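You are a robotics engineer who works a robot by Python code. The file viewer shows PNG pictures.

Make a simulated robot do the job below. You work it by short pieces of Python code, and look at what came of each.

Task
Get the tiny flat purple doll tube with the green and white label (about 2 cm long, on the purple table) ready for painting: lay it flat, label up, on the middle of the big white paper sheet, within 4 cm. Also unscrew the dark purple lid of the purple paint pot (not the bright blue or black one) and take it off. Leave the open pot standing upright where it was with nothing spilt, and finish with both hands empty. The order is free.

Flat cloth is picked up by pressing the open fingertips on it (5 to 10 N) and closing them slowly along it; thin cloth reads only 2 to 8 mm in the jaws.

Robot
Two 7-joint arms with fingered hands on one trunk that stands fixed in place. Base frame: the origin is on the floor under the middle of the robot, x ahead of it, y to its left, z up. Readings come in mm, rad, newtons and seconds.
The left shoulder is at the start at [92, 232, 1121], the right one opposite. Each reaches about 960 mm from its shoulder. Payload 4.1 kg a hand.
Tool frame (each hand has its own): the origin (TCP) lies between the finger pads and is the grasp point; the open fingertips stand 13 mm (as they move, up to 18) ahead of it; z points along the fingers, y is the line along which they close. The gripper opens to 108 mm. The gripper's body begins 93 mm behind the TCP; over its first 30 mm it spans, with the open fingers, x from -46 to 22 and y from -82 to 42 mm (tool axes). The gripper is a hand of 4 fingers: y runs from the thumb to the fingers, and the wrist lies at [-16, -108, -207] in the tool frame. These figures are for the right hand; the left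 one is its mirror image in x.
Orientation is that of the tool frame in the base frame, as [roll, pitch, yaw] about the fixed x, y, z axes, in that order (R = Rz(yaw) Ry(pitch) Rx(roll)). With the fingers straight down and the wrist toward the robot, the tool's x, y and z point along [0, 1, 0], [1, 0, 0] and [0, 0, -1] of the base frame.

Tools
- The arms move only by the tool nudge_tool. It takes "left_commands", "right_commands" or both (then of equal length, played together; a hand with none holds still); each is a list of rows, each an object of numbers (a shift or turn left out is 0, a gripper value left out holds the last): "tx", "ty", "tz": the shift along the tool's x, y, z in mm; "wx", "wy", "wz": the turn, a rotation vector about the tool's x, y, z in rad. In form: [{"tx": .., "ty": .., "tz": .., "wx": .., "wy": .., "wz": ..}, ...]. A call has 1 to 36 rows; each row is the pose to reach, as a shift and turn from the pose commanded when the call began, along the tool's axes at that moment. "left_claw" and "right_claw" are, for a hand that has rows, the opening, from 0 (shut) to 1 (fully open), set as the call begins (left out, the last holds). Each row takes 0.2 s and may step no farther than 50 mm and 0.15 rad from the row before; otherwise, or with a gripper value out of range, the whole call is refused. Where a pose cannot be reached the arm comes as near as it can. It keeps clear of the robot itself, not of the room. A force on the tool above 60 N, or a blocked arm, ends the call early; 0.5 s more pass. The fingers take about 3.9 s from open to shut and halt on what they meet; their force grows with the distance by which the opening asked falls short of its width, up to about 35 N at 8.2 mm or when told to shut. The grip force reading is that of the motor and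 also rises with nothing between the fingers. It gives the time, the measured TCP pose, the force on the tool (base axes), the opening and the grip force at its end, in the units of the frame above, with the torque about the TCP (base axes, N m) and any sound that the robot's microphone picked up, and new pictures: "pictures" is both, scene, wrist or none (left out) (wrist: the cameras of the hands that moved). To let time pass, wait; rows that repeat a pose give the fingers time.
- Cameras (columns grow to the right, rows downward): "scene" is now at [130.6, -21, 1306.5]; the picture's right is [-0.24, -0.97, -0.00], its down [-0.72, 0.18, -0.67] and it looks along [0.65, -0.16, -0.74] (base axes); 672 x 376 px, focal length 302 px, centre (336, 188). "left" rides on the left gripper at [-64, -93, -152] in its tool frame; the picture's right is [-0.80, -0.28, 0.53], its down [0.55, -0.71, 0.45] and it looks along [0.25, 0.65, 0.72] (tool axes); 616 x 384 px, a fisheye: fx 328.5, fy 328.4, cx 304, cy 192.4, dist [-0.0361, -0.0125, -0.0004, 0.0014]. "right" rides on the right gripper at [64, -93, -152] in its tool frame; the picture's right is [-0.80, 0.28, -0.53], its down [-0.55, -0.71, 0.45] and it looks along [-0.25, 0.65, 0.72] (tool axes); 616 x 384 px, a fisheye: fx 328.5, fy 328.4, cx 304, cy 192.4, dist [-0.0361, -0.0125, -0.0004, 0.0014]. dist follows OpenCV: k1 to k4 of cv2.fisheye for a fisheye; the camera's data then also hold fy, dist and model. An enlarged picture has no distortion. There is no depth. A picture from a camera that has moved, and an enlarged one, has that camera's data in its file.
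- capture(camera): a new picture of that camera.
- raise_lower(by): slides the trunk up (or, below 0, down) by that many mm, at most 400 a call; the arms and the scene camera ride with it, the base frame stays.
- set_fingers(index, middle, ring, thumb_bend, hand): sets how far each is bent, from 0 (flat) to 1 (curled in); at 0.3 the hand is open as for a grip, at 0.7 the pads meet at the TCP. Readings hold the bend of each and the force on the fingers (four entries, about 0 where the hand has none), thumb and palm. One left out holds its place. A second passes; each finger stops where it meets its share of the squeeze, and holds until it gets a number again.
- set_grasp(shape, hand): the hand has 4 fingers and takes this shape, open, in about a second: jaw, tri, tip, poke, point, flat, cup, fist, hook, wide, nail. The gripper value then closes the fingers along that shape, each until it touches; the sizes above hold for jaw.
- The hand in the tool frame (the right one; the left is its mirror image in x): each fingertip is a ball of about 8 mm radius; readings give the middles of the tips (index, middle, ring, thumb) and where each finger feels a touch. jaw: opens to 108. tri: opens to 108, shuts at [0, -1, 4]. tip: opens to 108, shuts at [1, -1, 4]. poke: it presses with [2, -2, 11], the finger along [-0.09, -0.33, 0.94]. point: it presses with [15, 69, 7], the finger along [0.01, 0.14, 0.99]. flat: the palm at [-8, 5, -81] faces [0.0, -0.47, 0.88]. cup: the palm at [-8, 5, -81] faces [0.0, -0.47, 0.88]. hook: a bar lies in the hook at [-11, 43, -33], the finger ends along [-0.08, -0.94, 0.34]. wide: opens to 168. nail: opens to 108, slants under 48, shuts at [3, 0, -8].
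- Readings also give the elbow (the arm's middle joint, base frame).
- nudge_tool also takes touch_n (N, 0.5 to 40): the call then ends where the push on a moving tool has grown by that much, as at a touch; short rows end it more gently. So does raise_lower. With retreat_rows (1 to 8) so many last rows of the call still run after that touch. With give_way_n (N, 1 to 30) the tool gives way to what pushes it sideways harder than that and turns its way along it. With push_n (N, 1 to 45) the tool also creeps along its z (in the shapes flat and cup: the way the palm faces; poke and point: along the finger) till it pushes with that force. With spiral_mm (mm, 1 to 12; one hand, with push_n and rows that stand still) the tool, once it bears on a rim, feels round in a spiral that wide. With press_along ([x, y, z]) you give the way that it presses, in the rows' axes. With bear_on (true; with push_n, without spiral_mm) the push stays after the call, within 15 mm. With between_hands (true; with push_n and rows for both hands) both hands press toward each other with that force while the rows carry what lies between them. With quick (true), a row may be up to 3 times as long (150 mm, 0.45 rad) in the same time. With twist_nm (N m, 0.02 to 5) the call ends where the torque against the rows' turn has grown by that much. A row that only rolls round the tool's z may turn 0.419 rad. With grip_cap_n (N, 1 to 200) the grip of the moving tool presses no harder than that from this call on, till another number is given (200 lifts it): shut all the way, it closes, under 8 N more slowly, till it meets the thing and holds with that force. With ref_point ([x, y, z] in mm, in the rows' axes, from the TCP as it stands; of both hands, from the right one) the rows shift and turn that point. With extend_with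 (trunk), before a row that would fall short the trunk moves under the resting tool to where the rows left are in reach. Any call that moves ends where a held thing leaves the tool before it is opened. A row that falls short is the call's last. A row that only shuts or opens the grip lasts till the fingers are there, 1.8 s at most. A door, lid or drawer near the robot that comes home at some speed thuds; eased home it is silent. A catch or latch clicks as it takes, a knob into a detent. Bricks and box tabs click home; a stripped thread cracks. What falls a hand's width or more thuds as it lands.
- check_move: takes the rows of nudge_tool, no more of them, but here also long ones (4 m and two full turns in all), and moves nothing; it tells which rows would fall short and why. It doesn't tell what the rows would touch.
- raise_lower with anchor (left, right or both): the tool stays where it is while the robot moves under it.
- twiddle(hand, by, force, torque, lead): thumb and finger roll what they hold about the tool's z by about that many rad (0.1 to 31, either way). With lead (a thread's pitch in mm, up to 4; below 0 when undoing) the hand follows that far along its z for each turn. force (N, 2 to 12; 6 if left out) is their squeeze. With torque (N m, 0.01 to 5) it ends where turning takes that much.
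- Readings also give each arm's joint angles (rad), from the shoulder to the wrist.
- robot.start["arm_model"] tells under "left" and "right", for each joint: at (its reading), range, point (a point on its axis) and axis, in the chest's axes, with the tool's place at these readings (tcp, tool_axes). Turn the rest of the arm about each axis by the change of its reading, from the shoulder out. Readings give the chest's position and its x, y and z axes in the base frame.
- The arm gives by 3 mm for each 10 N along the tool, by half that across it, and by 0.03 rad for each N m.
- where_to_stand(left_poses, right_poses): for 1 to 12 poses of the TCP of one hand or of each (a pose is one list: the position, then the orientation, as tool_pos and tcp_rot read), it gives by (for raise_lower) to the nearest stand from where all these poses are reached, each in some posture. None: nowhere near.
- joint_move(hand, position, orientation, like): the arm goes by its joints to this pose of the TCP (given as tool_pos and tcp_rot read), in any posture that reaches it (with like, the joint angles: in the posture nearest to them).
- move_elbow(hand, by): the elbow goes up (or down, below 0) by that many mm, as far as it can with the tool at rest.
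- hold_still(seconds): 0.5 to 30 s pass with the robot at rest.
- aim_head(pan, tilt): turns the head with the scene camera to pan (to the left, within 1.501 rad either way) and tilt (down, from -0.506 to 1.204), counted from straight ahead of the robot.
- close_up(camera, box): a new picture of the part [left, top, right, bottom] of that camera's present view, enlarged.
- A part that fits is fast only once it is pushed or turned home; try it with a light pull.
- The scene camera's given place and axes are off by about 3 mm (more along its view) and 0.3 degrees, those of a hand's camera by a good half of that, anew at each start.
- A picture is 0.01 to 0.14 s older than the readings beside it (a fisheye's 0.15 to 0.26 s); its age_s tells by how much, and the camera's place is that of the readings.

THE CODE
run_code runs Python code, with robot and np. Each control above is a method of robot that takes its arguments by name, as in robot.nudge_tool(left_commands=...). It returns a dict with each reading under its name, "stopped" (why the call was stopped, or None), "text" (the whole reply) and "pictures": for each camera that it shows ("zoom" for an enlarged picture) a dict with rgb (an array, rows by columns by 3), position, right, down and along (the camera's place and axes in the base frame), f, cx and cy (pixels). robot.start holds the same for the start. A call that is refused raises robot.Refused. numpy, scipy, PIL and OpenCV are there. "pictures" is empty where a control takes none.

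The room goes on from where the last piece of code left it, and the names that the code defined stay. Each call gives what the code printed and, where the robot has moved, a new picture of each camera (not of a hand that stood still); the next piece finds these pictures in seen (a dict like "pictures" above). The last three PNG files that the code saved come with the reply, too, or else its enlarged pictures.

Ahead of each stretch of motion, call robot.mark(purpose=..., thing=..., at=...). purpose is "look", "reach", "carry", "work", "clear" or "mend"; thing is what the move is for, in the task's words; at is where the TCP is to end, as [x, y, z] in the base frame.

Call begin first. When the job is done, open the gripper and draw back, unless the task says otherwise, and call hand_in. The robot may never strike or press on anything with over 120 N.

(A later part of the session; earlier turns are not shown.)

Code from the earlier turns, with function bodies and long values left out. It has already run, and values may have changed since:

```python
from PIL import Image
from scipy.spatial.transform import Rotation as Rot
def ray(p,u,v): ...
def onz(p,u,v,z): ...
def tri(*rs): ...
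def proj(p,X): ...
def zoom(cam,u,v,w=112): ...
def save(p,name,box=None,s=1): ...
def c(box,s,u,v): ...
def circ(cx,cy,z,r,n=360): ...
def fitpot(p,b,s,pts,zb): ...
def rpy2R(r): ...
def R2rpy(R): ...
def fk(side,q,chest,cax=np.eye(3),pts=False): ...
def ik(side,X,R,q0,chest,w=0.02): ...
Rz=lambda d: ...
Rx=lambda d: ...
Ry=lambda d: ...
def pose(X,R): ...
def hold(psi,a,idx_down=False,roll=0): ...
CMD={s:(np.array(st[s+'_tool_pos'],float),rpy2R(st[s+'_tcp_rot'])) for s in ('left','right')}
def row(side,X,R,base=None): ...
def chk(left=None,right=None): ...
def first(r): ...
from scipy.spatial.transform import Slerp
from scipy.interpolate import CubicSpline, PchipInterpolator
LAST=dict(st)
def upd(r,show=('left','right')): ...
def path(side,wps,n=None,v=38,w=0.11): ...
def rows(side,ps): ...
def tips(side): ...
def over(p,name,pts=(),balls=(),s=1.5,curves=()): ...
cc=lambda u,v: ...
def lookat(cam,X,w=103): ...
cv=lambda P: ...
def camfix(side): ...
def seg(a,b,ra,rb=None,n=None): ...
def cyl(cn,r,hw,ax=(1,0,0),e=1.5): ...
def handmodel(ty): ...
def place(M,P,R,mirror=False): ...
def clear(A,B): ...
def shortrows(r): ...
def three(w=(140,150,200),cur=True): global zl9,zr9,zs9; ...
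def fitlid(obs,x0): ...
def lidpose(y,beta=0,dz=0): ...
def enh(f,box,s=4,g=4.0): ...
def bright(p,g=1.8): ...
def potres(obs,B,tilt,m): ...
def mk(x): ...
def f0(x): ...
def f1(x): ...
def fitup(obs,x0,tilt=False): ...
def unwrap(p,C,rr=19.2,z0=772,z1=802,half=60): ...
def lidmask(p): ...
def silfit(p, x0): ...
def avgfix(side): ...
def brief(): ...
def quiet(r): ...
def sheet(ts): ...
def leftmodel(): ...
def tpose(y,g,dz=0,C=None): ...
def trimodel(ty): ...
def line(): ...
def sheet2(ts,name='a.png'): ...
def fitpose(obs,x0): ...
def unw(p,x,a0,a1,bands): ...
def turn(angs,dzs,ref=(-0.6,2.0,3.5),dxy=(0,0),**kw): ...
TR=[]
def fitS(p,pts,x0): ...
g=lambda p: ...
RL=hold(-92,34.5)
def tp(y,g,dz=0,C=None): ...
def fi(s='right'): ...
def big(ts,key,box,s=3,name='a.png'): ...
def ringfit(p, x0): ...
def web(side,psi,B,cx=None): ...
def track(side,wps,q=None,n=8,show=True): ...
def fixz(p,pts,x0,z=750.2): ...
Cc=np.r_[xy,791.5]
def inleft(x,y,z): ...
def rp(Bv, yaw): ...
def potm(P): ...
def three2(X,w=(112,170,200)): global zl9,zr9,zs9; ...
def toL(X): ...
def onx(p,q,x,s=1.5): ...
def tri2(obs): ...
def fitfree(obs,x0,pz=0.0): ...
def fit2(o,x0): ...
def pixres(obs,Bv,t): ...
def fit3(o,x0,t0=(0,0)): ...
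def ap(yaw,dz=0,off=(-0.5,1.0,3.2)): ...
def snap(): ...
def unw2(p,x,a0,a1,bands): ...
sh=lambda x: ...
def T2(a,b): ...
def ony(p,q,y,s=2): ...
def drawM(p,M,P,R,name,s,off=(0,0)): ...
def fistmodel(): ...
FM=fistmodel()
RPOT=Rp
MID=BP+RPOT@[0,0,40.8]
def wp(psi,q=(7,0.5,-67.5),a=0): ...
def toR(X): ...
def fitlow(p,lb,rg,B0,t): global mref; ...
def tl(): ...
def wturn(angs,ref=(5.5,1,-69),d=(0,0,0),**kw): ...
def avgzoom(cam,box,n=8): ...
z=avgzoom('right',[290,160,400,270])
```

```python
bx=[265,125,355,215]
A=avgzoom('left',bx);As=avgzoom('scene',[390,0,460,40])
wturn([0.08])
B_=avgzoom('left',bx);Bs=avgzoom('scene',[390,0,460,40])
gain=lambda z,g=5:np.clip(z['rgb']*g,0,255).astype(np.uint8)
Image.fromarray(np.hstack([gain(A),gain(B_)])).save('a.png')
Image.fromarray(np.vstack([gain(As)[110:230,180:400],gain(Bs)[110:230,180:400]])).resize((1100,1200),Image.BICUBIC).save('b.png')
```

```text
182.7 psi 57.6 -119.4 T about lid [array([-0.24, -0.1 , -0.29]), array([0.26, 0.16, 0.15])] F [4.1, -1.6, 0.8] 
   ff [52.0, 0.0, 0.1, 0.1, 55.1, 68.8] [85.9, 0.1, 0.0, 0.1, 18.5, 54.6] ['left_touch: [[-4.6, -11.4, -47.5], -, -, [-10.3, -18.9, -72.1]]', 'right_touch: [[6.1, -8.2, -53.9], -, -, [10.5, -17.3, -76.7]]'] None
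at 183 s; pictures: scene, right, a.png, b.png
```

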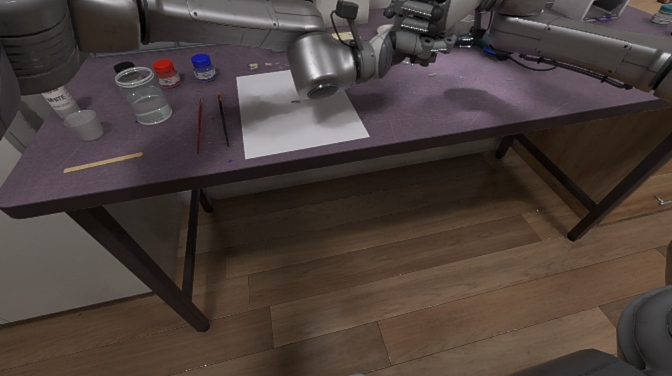

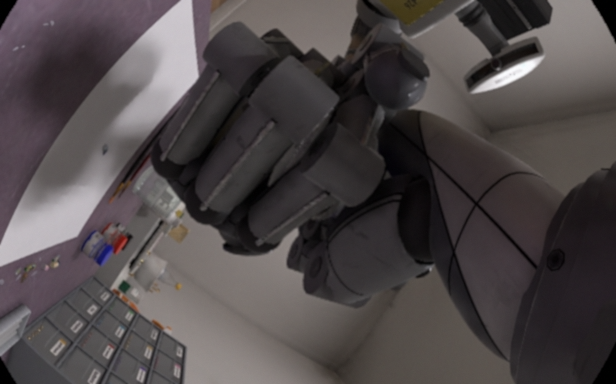

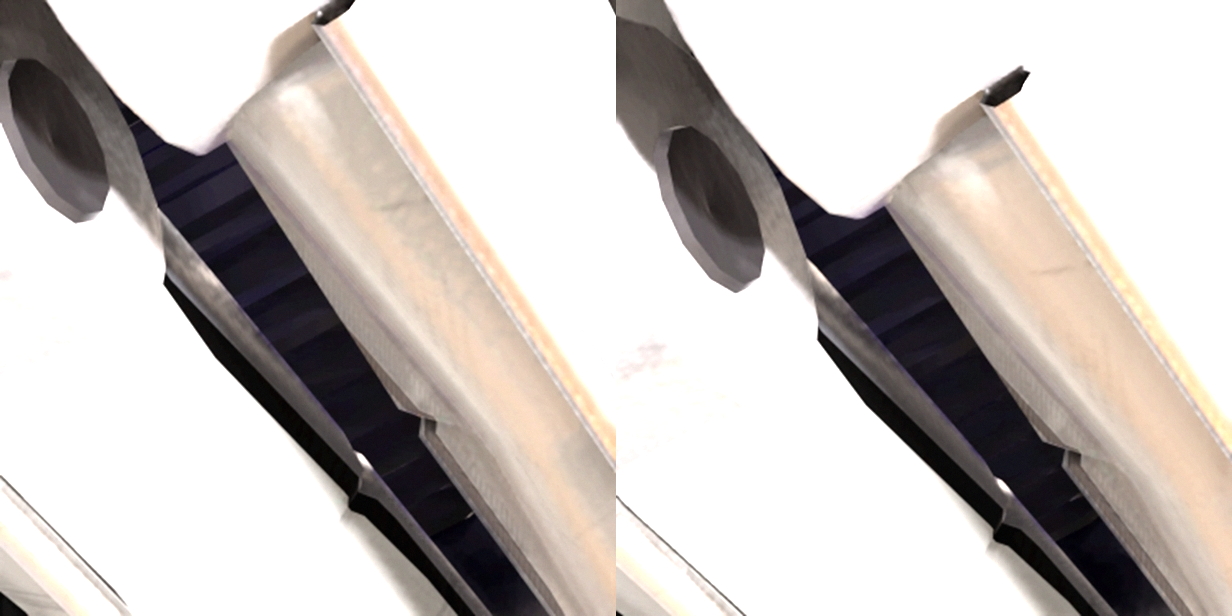

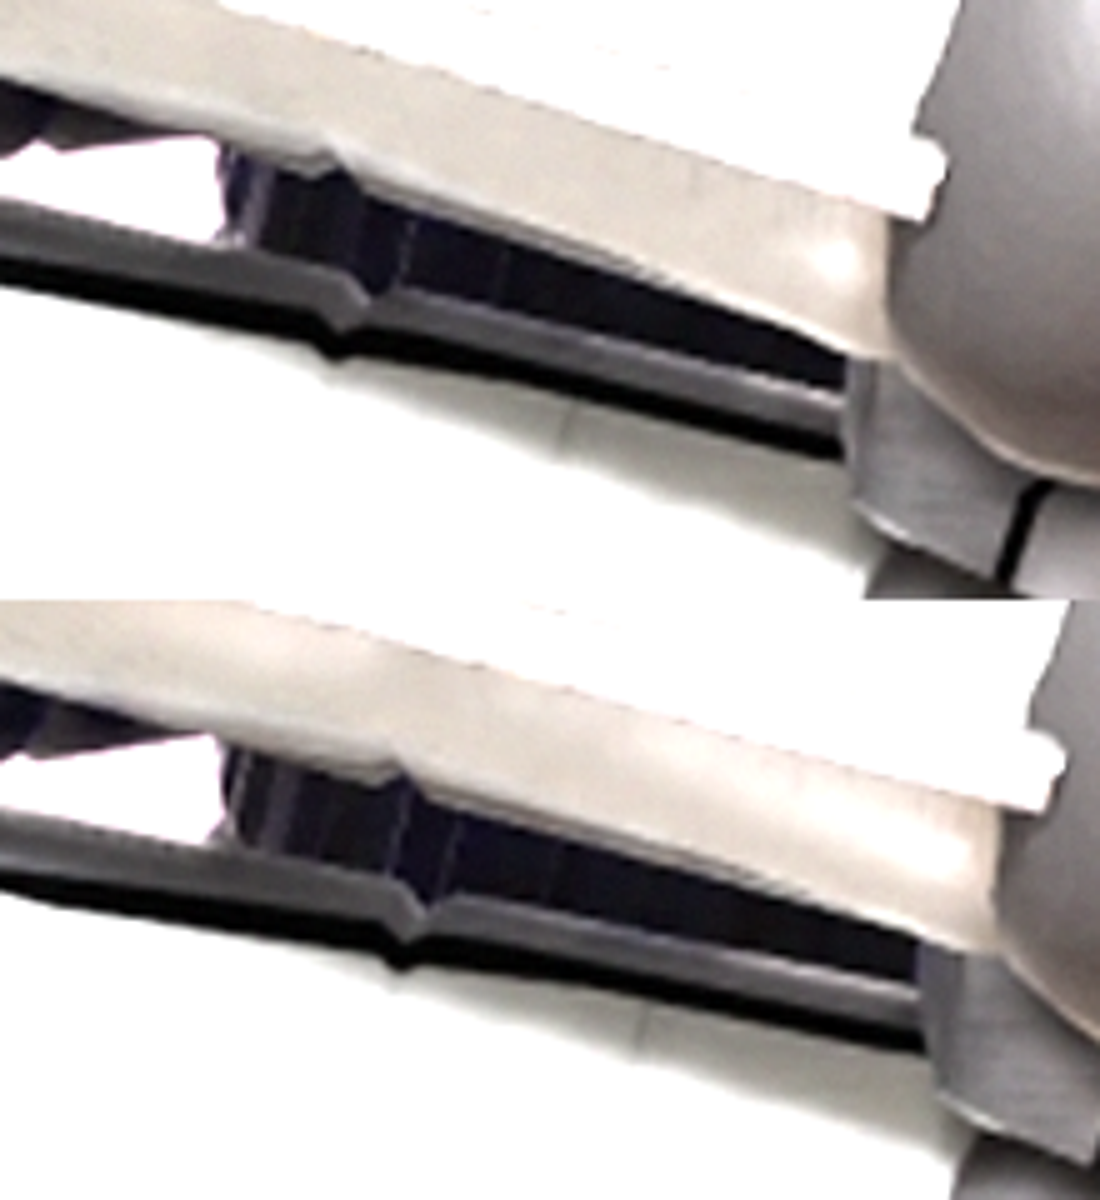

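```python
PR,RR=camfix('right'),CMD['right'][1];PLw,RW=camfix('left'),CMD['left'][1];CMD['right']=(PR,RR);CMD['left']=(PLw,RW)
mR=PR+RR@np.array([5.5,-0.6,-69.6]);bL=PLw+RW@np.array([-8,-0.3,-64.3]);ax=(mR-bL)/np.linalg.norm(mR-bL);print(mR,bL,ax,RPOT[:,2])
ax=ax+RPOT[:,2];ax/=np.linalg.norm(ax);MID=mR
def about(P,R,C,a,d=0):
    Q=Rot.from_rotvec(ax*np.radians(a)).as_matrix();return C+Q@(P-C)+d,Q@R
us=[0.15,0.38,0.62,0.85,1]
pr=[about(PR,RR,mR,25*u,u*(ax*0.5+[1.0,-0.3,0])) for u in us];pl=[about(PLw,RW,bL,-25*u) for u in us]
print(first(chk(left=pl,right=pr)),[clear(place(FM,*a,mirror=True),place(FM,*b))[0] for a,b in zip(pr,pl)])
if 'every row' in first(chk(left=pl,right=pr)):
    robot.mark(purpose='work',thing='dark purple lid of the purple paint pot',at=[float(v) for v in pr[-1][0]])
    quiet(robot.nudge_tool(left_commands=rows('left',pl),right_commands=rows('right',pr)));tl();snap();print(LAST['left_elbow'],LAST['right_elbow'],LAST['left_joint angles'],LAST['right_joint angles'])
    three2(MID,w=(130,200,200))
```

```text
[ 589.471 -272.708  920.287] [ 588.561 -273.753  888.506] [0.029 0.033 0.999] [-0.096  0.01   0.995]
every row is in reach [(3.3, 'index', 'thumb'), (4.6, 'index', 'thumb'), (5.5, 'palm', 'index'), (5.4, 'thumb', 'index'), (5.0, 'thumb', 'index')]
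184.3 psi 83.7 -144.8 T about lid [array([-0.2 , -0.29, -0.06]), array([0.28, 0.29, 0.02])] F [3.9, -2.7, 1.4] 
   ff [51.9, 0.0, 0.0, 0.1, 55.7, 71.3] [87.0, 0.0, 0.0, 0.1, 16.8, 52.5] ['left_touch: [[-5.2, -11.3, -47.3], -, -, [-10.3, -17.5, -73.2]]', 'right_touch: [[4.9, -7.6, -53.7], -, -, [10.3, -17.1, -76.7]]'] None
[446.2, 129.9, 1012.3] [352.7, -517.5, 897.4] [1.95, 0.209, -1.92, 0.946, -2.241, -0.988, -0.37] [1.236, 1.15, -1.154, 1.267, -0.026, 1.731, -0.126]
at 184 s; pictures: scene, right, left, a.png, b.png, c.png
```

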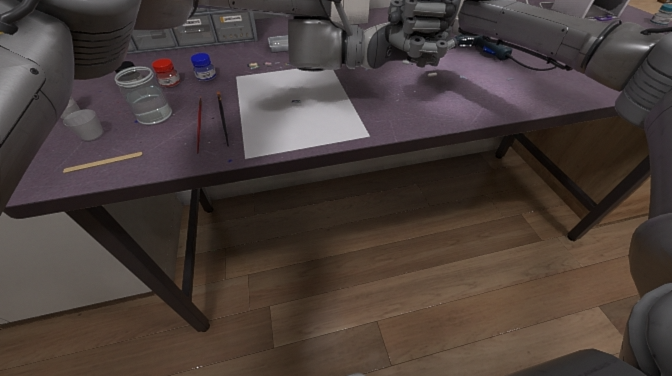

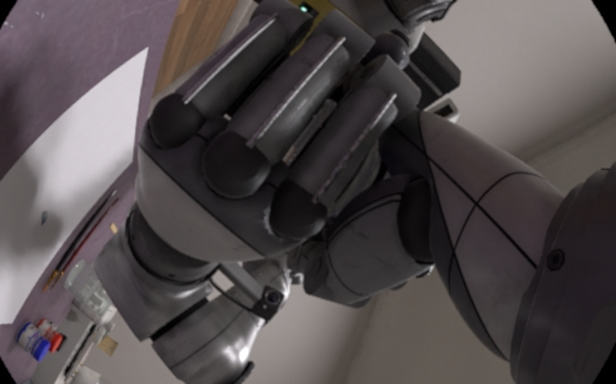

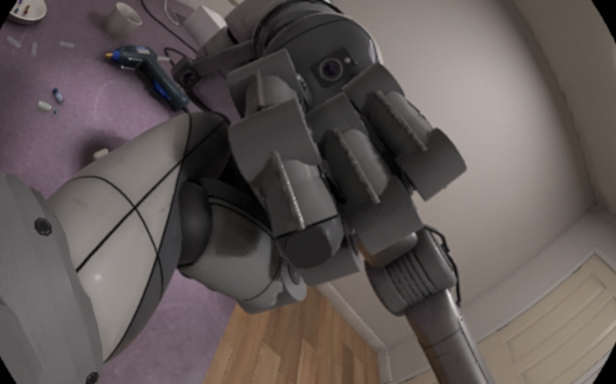

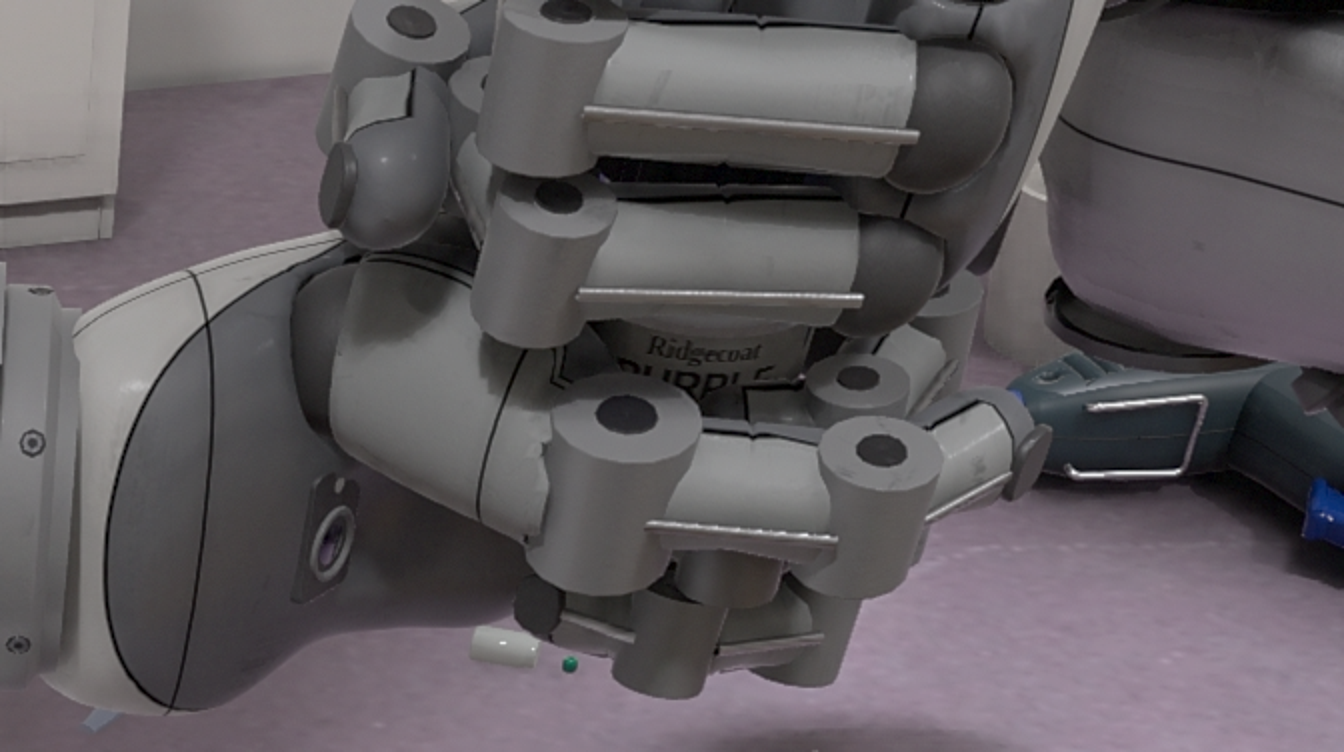

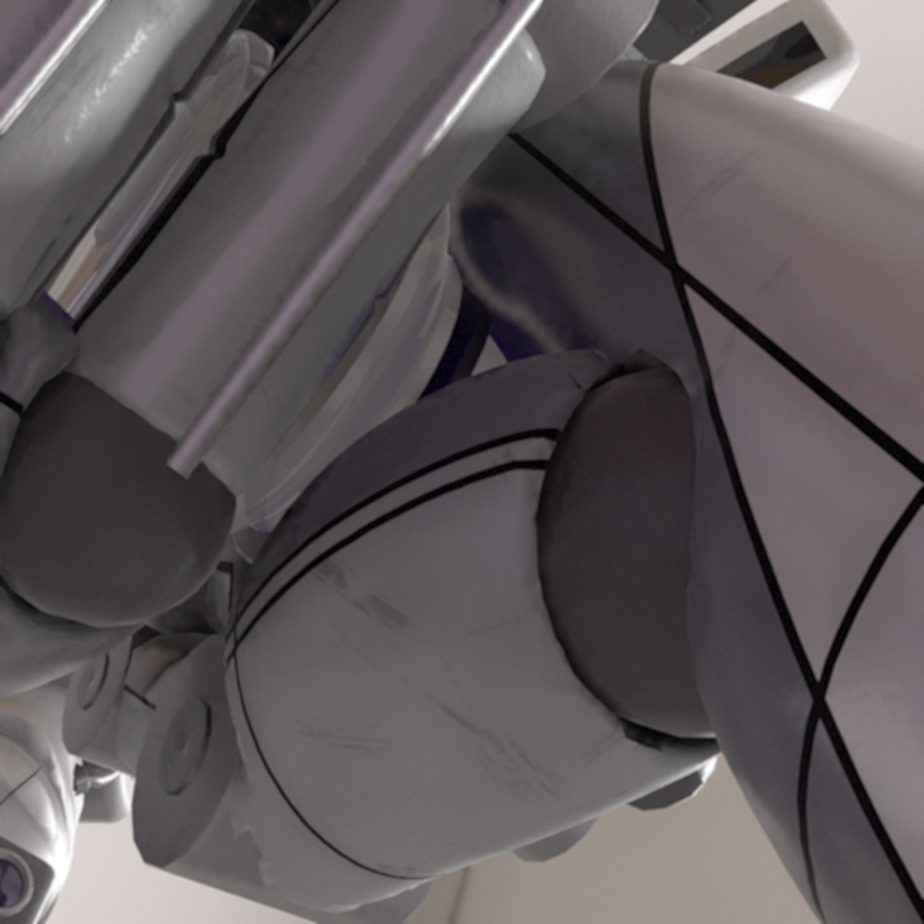

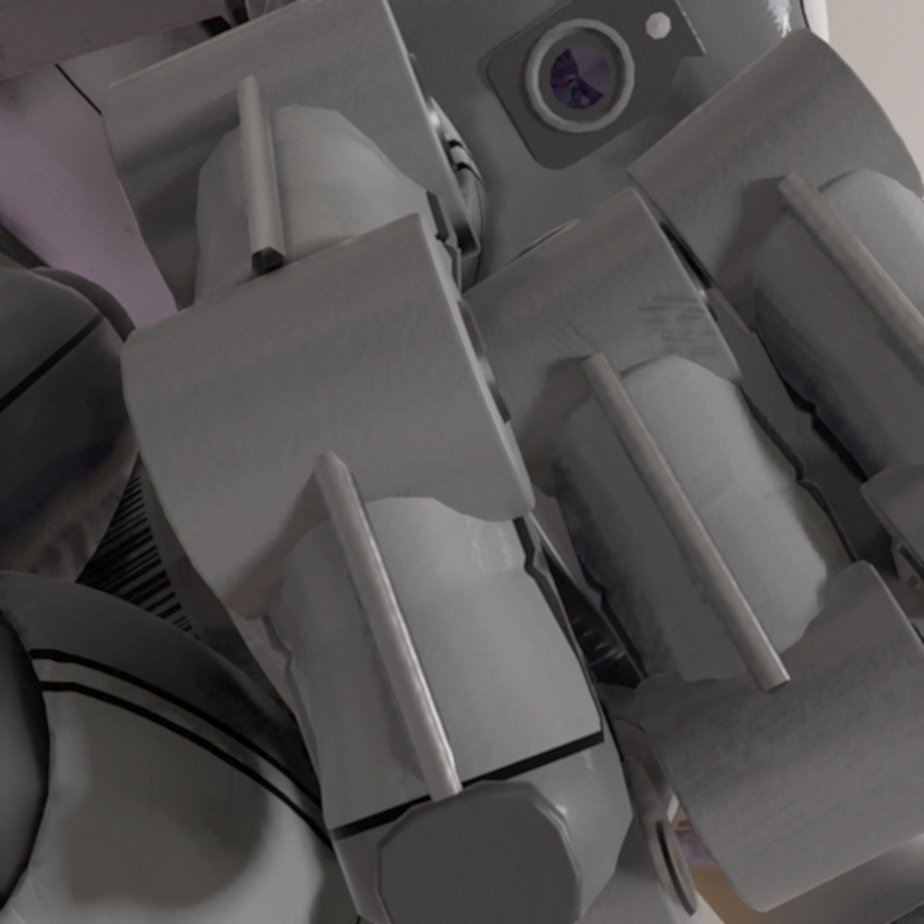

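```python
print(MID,RPOT,FM.keys())
three2(MID+[0,0,-15])
```

```text
[ 589.471 -272.708  920.287] [[ 0.995  0.    -0.096]
 [ 0.     1.     0.01 ]
 [ 0.096 -0.01   0.995]] dict_keys(['index', 'thumb', 'middle', 'ring', 'palm', 'wrist', 'cam'])
at 184 s; pictures: a.png, b.png, c.png
```

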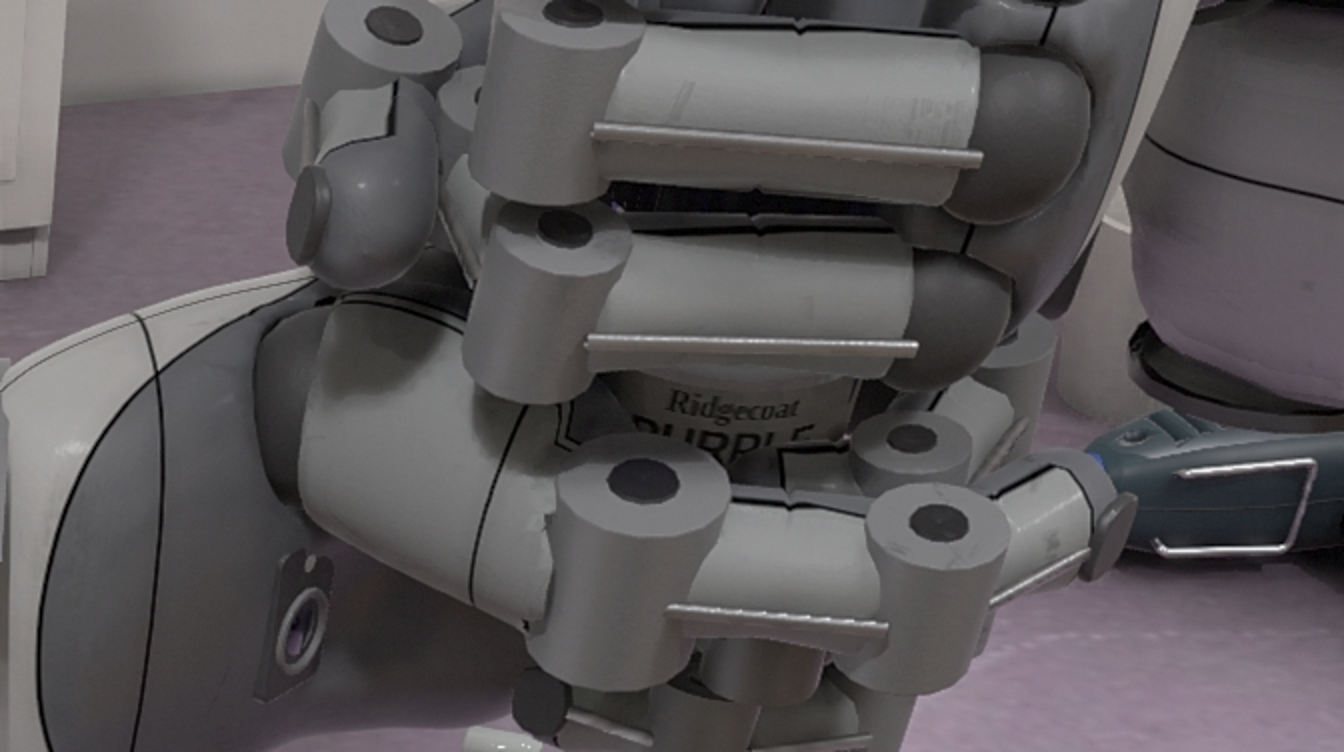

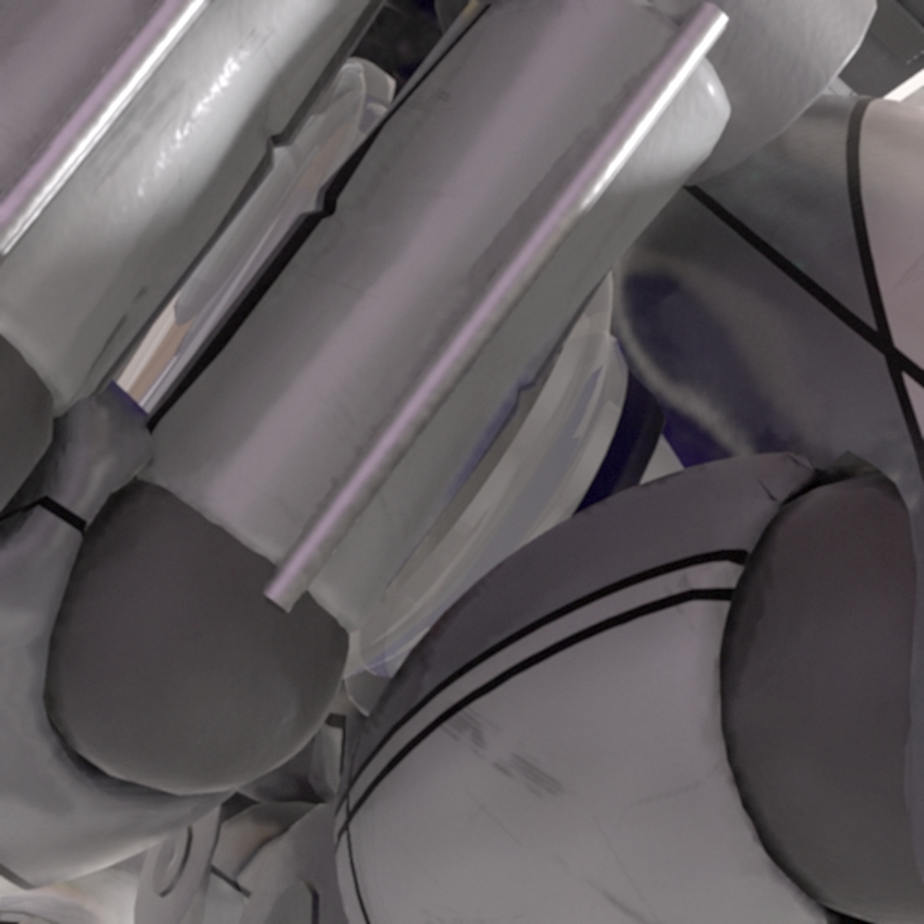

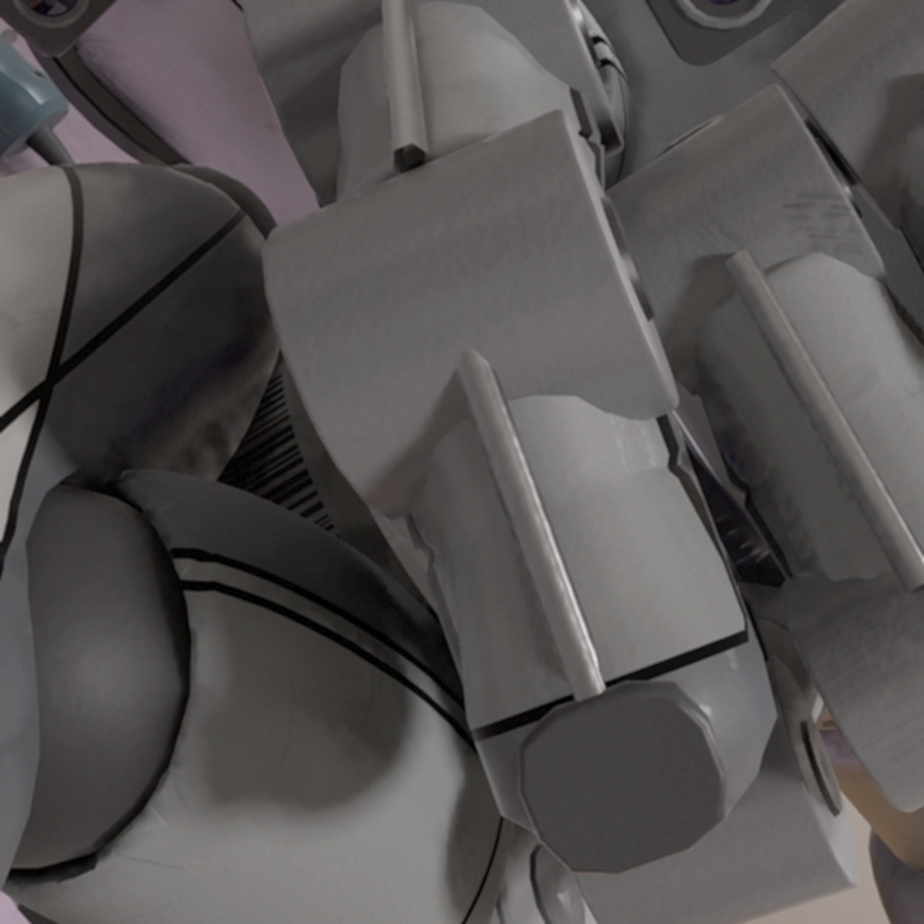

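```python
print(Cc,RL)
PLt=np.array([590.3,-480.4,765.5])-4.5*np.array([np.cos(np.radians(-92)),np.sin(np.radians(-92)),0])
Lm=place(leftmodel(),PLt,RL)
C0=np.array([590.3,-480.4,792.0])
for name,M in(('tip',handmodel(26.5)),('tri',trimodel(24.5))):
  for g in(0,-4,-8):
    print(name,g,[(y,clear(place(M,*tp(y,g,0,C0),True),Lm)[0][0]) for y in range(0,130,10)])
print(clear(place(trimodel(24.5),*tp(60,-4,0,C0),True),Lm)[:4])
print(clear(place(trimodel(24.5),*tp(10,-4,0,C0),True),Lm)[:4])
print(clear(place(trimodel(24.5),*tp(110,-4,0,C0),True),Lm)[:4])
# now
LF=place(FM,*CMD['left'])
print(clear(place(FM,*CMD['right'],True),LF)[:4])
print(clear(place(trimodel(61),*CMD['right'],True),LF)[:4])
```

```text
[ 602.107 -452.192  791.5  ] [[ 0.02   0.999 -0.029]
 [ 0.566 -0.035 -0.824]
 [-0.824  0.    -0.566]]
tip 0 [(0, 6.8), (10, 5.1), (20, 4.8), (30, 3.7), (40, 4.3), (50, 5.7), (60, 6.5), (70, 5.3), (80, 3.7), (90, 3.1), (100, 3.6), (110, 5.5), (120, 6.3)]
tip -4 [(0, 4.4), (10, 6.8), (20, 6.1), (30, 5.1), (40, 5.8), (50, 7.8), (60, 7.7), (70, 6.5), (80, 4.9), (90, 4.4), (100, 4.8), (110, 6.5), (120, 7.6)]
tip -8 [(0, 3.1), (10, 8.5), (20, 7.5), (30, 6.4), (40, 6.9), (50, 9.3), (60, 9.1), (70, 7.9), (80, 6.3), (90, 5.9), (100, 6.3), (110, 7.8), (120, 9.2)]
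tri 0 [(0, 2.4), (10, 3.2), (20, 5.0), (30, 3.5), (40, 2.7), (50, 3.0), (60, 1.6), (70, 0.9), (80, 2.4), (90, 4.2), (100, 4.0), (110, 2.6), (120, -0.0)]
tri -4 [(0, 3.6), (10, 3.9), (20, 5.6), (30, 4.9), (40, 4.3), (50, 4.1), (60, 2.5), (70, 1.8), (80, 2.7), (90, 5.0), (100, 4.9), (110, 3.4), (120, 1.2)]
tri -8 [(0, 3.1), (10, 4.8), (20, 6.5), (30, 6.5), (40, 5.7), (50, 5.4), (60, 3.7), (70, 3.3), (80, 3.8), (90, 5.8), (100, 5.6), (110, 4.2), (120, 2.6)]
[(2.5, 'index', 'middle'), (5.5, 'middle', 'index'), (9.4, 'middle', 'middle'), (17.6, 'index', 'index')]
[(3.9, 'index', 'index'), (9.9, 'middle', 'index'), (11.0, 'index', 'middle'), (12.3, 'thumb', 'thumb')]
[(3.4, 'middle', 'middle'), (3.8, 'index', 'thumb'), (13.0, 'index', 'middle'), (14.1, 'middle', 'thumb')]
[(6.9, 'thumb', 'index'), (7.4, 'palm', 'index'), (8.8, 'index', 'index'), (9.7, 'index', 'thumb')]
[(4.8, 'palm', 'index'), (7.7, 'thumb', 'index'), (7.9, 'index', 'index'), (8.4, 'index', 'thumb')]
at 184 s; pictures: none, as the robot has not moved
```

```python
robot.mark(purpose='clear',thing='lid of the purple paint pot',at=[float(v) for v in CMD['right'][0]])
quiet(robot.set_grasp(shape='tri',hand='right'));tl();fi();fi('left')
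print(LAST['left_tool_pos'],LAST['left_tcp_rot'],LAST['left_contact_force'],LAST['right_tool_pos'])
print(CMD)
three2(MID+[0,0,-15])
```

```text
185.2 psi 83.1 -144.9 T about lid [array([-0.08,  0.01,  0.07]), array([ 0.  , -0.01, -0.05])] F [-3.0, -1.1, 0.1] 
   ff [0.0, 0.0, 0.0, 0.1, 0.2, 1.7] [85.3, 0.0, 0.0, 0.0, 17.4, 56.1] ['left_touch: [[-4.8, -10.8, -47.2], -, -, [-9.7, -18.4, -72.9]]'] None
    right bend [0.31, 0.37, 0.96, 0.29] tips [[8.3, 59.9, 4.3], [-9.6, 52.1, 4.8], [-27.3, -8.4, -60.7], [-7.0, -60.2, 2.5]] w 102.6 grip 0.0
    left bend [0.92, 1.0, 1.0, 0.86] tips [[-5.4, -11.4, -45.9], [10.9, -7.7, -61.2], [26.7, -9.8, -68.1], [-6.1, 9.7, -16.1]] w 0.0 grip 0.0
[537.8, -309.9, 879.3] [3.126, 1.557, 0.597] [0.5, 1.5, -1.2] [594.5, -205.4, 928.6]
{'left': (array([ 537.828, -310.292,  879.415]), array([[ 0.011,  0.575, -0.818],
       [ 0.008, -0.818, -0.575],
       [-1.   ,  0.   , -0.014]])), 'right': (array([ 595.36 , -204.674,  927.924]), array([[ 0.089, -0.989,  0.12 ],
       [ 0.015,  0.122,  0.992],
       [-0.996, -0.087,  0.026]]))}
at 185 s; pictures: scene, right, a.png, b.png, c.png
```

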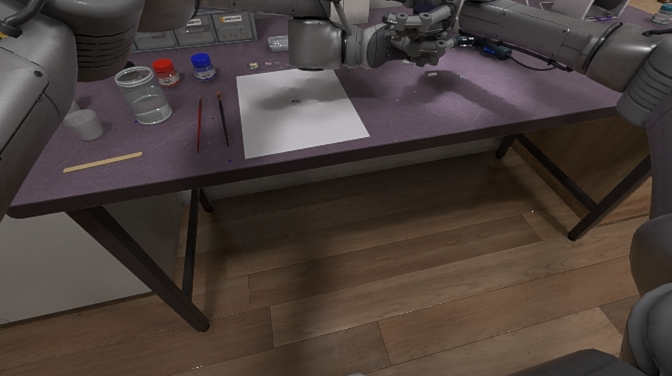

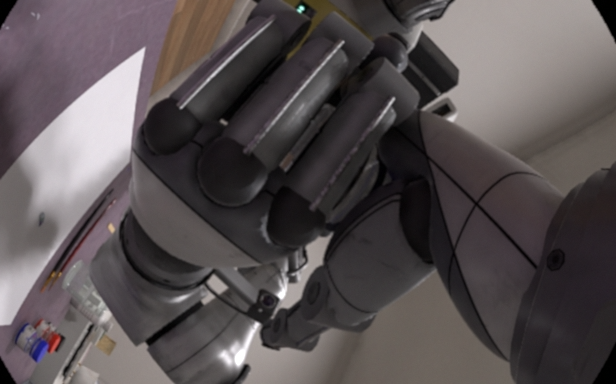

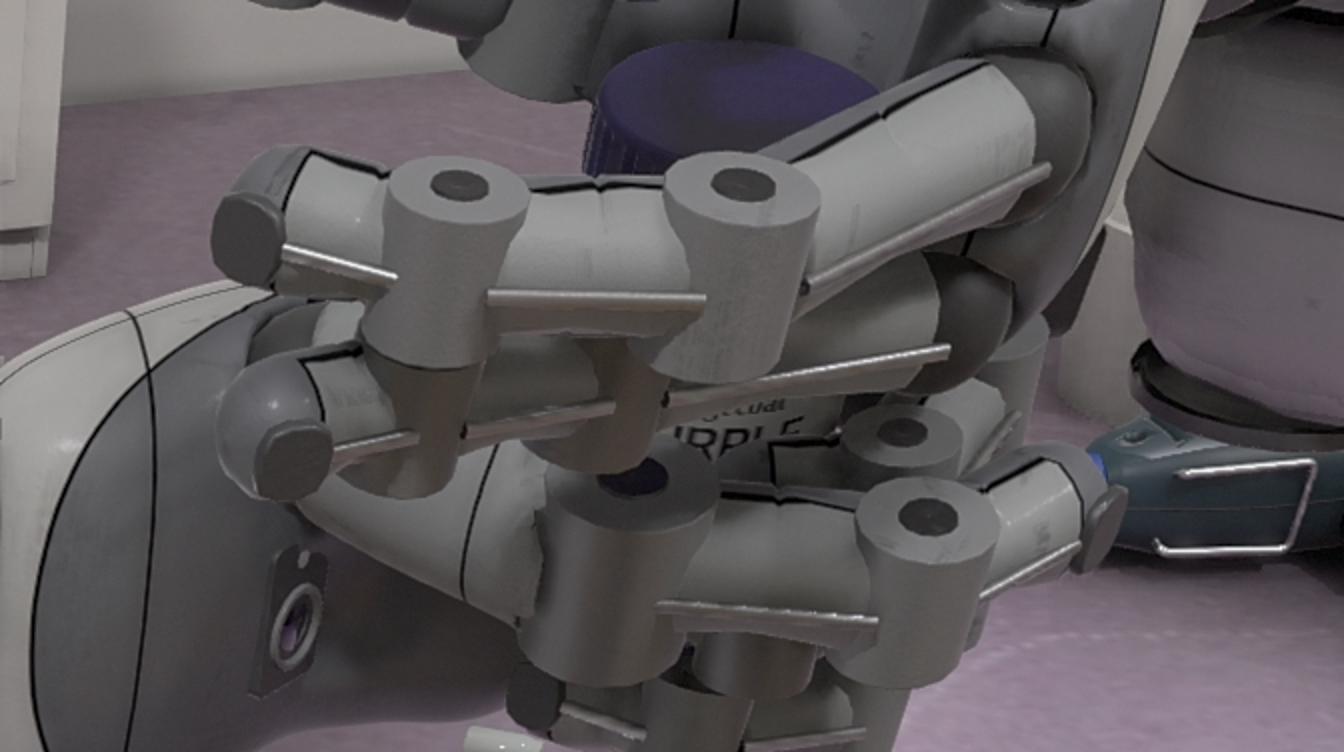

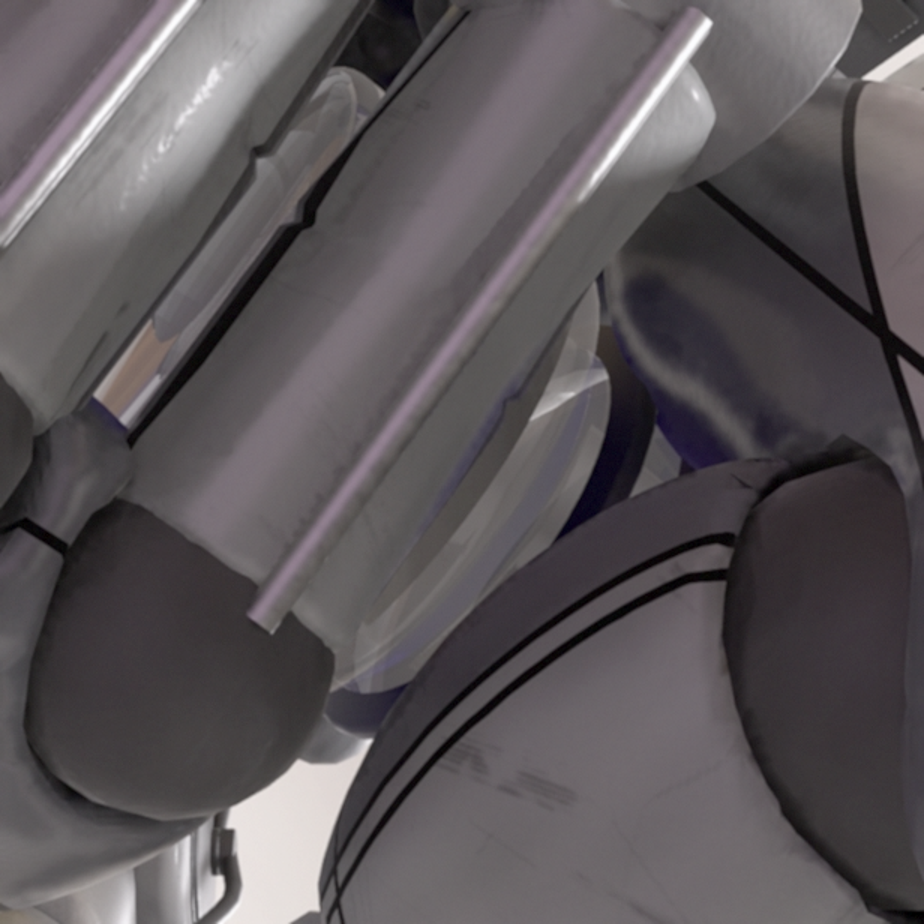

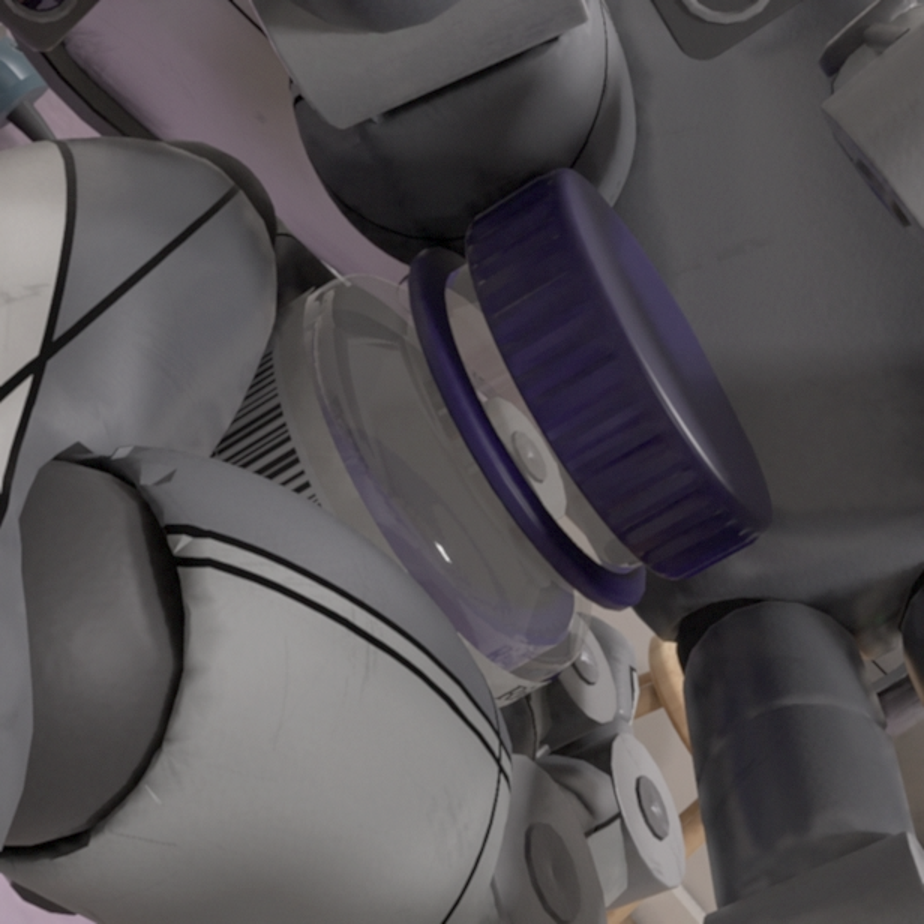

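```python
AX0=inleft(0,0,-64.5);print(AX0)
def lp(psi,A):
    R=hold(psi,0);return np.array(A)-R@np.array([0,0,-64.5]),R
def wq(psi,q,a,M):
    R=hold(psi,a);return np.array(M)-R@np.array(q,float),R
M0=MID+[1.5,0.8,1.2]
P,R=CMD['right']
def plan(psiL,yawE,n=36):
    Wr=[(P+R@np.array([-7,1,-10.]),R),wq(66,(24,0,-42),4,M0),wq(38,(30,0,-18),18,M0),wq(14,(28,0,6),42,M0),wq((yawE-90+14)/2-2,(14,0,25),68,M0),wq(yawE-90,(0,0,27),90,M0)]
    Wl=[CMD['left'],CMD['left'],lp(-145+0.2*(psiL+145),AX0),lp(-145+0.5*(psiL+145),AX0),lp(-145+0.8*(psiL+145),AX0),lp(psiL,AX0)]
    s=np.array([0,.07,.22,.42,.62,.82,1.]);u=np.linspace(0,1,n+1)[1:];u=0.7*u+0.3*(3*u**2-2*u**3);u=np.clip(u,0,1)
    out=[]
    for side,W in(('left',Wl),('right',Wr)):
        W=[CMD[side]]+W
        out.append(list(zip(PchipInterpolator(s,np.array([w[0] for w in W]))(u),Slerp(s,Rot.from_matrix(np.array([w[1] for w in W])))(u).as_matrix())))
    return out
for psiL,yawE in((-120,50),(-110,50),(-110,35),(-120,35)):
    L_,R_=plan(psiL,yawE,32)
    print(psiL,yawE,first(chk(left=L_,right=R_)))
    cl=[clear(place(trimodel(max(36,61-3*i)),*r,True),{**place(FM,*l),**potm(M0+[0,0,4])})[0] for i,(l,r) in enumerate(zip(L_,R_))]
    print([c[0] for c in cl],min(cl[3:]))
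track('right',R_[3::4]);track('left',L_[7::8])
```

```text
[ 590.594 -273.208  880.304]
-120 50 every row is in reach
[-5.3, -3.4, -1.6, 0.4, 4.4, 8.8, 12.4, 15.0, 17.0, 18.0, 19.0, 18.9, 17.7, 17.2, 17.4, 16.1, 14.9, 13.9, 13.2, 13.4, 14.1, 14.7, 15.1, 15.5, 15.6, 16.3, 17.0, 17.6, 18.1, 18.3, 18.2, 17.4] (0.4, 'thumb', 'pot')
-110 50 every row is in reach
[-5.3, -3.4, -1.6, 0.4, 4.4, 8.8, 12.4, 15.0, 17.0, 18.0, 19.0, 18.9, 17.7, 17.2, 17.4, 16.1, 14.9, 13.9, 13.2, 13.4, 14.1, 14.7, 15.1, 15.5, 15.6, 16.3, 17.0, 17.6, 18.1, 18.3, 18.2, 17.4] (0.4, 'thumb', 'pot')
-110 35 every row is in reach
[-5.3, -3.4, -1.6, 0.4, 4.4, 8.8, 12.4, 15.0, 17.0, 18.0, 19.0, 18.9, 17.7, 17.2, 17.4, 16.1, 15.0, 14.0, 13.2, 13.6, 14.4, 15.1, 15.6, 15.9, 16.0, 16.9, 17.3, 17.6, 17.8, 17.9, 18.0, 17.8] (0.4, 'thumb', 'pot')
-120 35 every row is in reach
[-5.3, -3.4, -1.6, 0.4, 4.4, 8.8, 12.4, 15.0, 17.0, 18.0, 19.0, 18.9, 17.7, 17.2, 17.4, 16.1, 15.0, 14.0, 13.2, 13.6, 14.4, 15.1, 15.6, 15.9, 16.0, 16.9, 17.3, 17.6, 17.8, 17.9, 18.0, 17.8] (0.4, 'thumb', 'pot')
right [ 1.22  1.19 -1.15  1.28 -0.    1.69 -0.09] 0.0 0.0 elbow [ 340. -526.  901.] wr [ 662. -441.  958.] [ 637. -392.  956.] low 948
right [ 1.2   1.32 -1.15  1.42  0.02  1.44  0.02] 0.0 0.0 elbow [ 302. -554.  917.] wr [ 623. -464.  973.] [ 611. -410.  970.] low 958
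right [ 1.21  1.51 -1.16  1.65 -0.03  1.07  0.21] 0.0 0.0 elbow [ 243. -582.  952.] wr [ 556. -468. 1007.] [ 561. -414.  997.] low 973
right [ 1.38  1.63 -1.27  1.77 -0.25  0.82  0.67] 0.0 0.0 elbow [ 211. -587.  990.] wr [ 508. -443. 1053.] [ 526. -395. 1033.] low 1001
right [ 1.68  1.62 -1.44  1.75 -0.65  0.83  1.4 ] 0.0 0.0 elbow [ 214. -574. 1026.] wr [ 490. -401. 1102.] [ 514. -363. 1072.] low 1038
right [ 1.91  1.55 -1.58  1.7  -0.93  0.95  2.15] 0.0 0.0 elbow [ 229. -554. 1060.] wr [ 489. -361. 1138.] [ 517. -333. 1100.] low 1076
right [ 2.01  1.5  -1.67  1.64 -1.01  1.04  2.65] 0.0 0.0 elbow [ 241. -540. 1078.] wr [ 502. -347. 1152.] [ 530. -325. 1110.] low 1101
right [ 2.09  1.47 -1.77  1.6  -1.    1.07  3.  ] 0.0 0.0 elbow [ 243. -532. 1090.] wr [ 512. -347. 1155.] [ 539. -328. 1111.] low 1111
left [ 1.93  0.19 -1.92  0.9  -2.25 -1.01 -0.35] 0.0 0.0 elbow [ 445.  126. 1004.] wr [ 645. -103.  866.] [ 628. -155.  865.] low 865
left [ 1.93  0.25 -1.9   1.03 -2.16 -0.84 -0.46] 0.0 0.0 elbow [ 447.  145. 1013.] wr [621. -97. 864.] [ 611. -151.  864.] low 864
left [ 1.91  0.31 -1.83  1.17 -2.02 -0.6  -0.65] 0.0 0.0 elbow [ 452.  169. 1014.] wr [589. -94. 864.] [ 589. -149.  864.] low 864
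left [ 1.86  0.34 -1.75  1.24 -1.9  -0.45 -0.84] 0.0 0.0 elbow [ 458.  186. 1001.] wr [568. -96. 864.] [ 575. -150.  864.] low 864
at 185 s; pictures: scene
```

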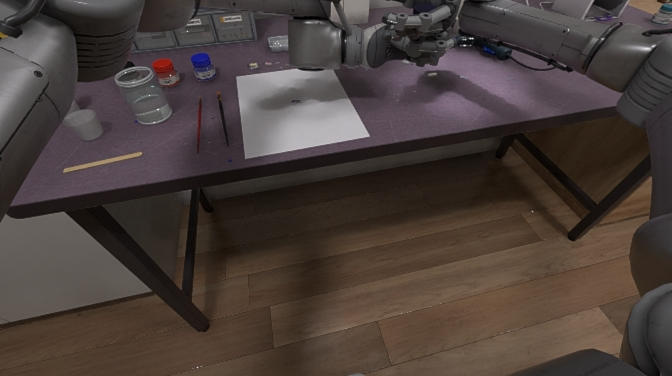

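```python
print([j['range'] for j in robot.start['arm_model']['right']['joints']] if 'joints' in robot.start['arm_model']['right'] else robot.start['arm_model']['right'].keys())
def blend(s,Wl,Wr,n,e=0.3):
    s=np.array(s,float);u=np.linspace(0,1,n+1)[1:];u=np.clip((1-e)*u+e*(3*u**2-2*u**3),0,1);out=[]
    for side,W in(('left',Wl),('right',Wr)):
        W=[CMD[side]]+list(W)
        out.append(list(zip(PchipInterpolator(s,np.array([w[0] for w in W]))(u),Slerp(s,Rot.from_matrix(np.array([w[1] for w in W])))(u).as_matrix())))
    return out
P,R=CMD['right'];psiL,yawE=-120,40
Wr=[(P+R@np.array([-6,-3,-10.]),R),wq(68,(24,3,-42),4,M0),wq(38,(30,0,-18),18,M0),wq(14,(28,0,6),42,M0),wq(-20,(14,0,25),68,M0),wq(yawE-90,(0,0,27),90,M0)]
Wl=[CMD['left'],CMD['left']]+[lp(-145+k*(psiL+145),AX0) for k in(.2,.5,.8,1)]
L_,R_=blend([0,.07,.22,.42,.62,.82,1.],Wl,Wr,32)
t=first(chk(left=L_,right=R_));print(t)
if t.startswith('every'):
    robot.mark(purpose='reach',thing='lid of the purple paint pot',at=[float(v) for v in R_[-1][0]])
    quiet(robot.nudge_tool(left_commands=rows('left',L_),right_commands=rows('right',R_),right_claw=56/108));tl();fi();fi('left')
    print(CMD,LAST['right_joint angles'])
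    three2(inleft(-35,0,-64.5),(112,150,150))
```

```text
dict_keys(['at', 'range', 'point', 'axis', 'slides', 'tcp', 'tool_axes'])
every row is in reach
192.1 psi 73.3 -120.2 T about lid [array([0.04, 0.03, 0.01]), array([ 0.03, -0.04, -0.07])] F [0.4, 0.0, -0.2] 
   ff [0.1, 0.0, 0.1, 0.0, 0.1, 0.1] [87.5, 0.0, 0.1, 0.0, 17.1, 55.8] ['left_touch: [[-5.2, -11.2, -47.1], -, -, [-9.7, -17.6, -72.5]]'] None
    right bend [0.49, 0.5, 0.95, 0.48] tips [[9.4, 36.2, 3.5], [-10.2, 35.1, 3.5], [-27.4, -8.4, -59.8], [-2.9, -35.1, 3.4]] w 56.0 grip 0.1
    left bend [0.92, 1.0, 1.0, 0.86] tips [[-5.4, -11.4, -45.9], [10.9, -7.7, -61.2], [26.7, -9.8, -68.1], [-6.1, 9.7, -16.1]] w 0.0 grip 0.0
{'left': (array([ 556.896, -328.339,  879.94 ]), array([[ 0.001,  0.865, -0.502],
       [ 0.006, -0.502, -0.865],
       [-1.   , -0.002, -0.005]])), 'right': (array([ 592.093, -270.866,  948.196]), array([[-0.642,  0.767,  0.003],
       [ 0.767,  0.642,  0.009],
       [ 0.005,  0.008, -1.   ]]))} [2.03, 1.485, -1.695, 1.592, -0.967, 1.096, 2.908]
at 192 s; pictures: scene, right, left, a.png, b.png, c.png
```

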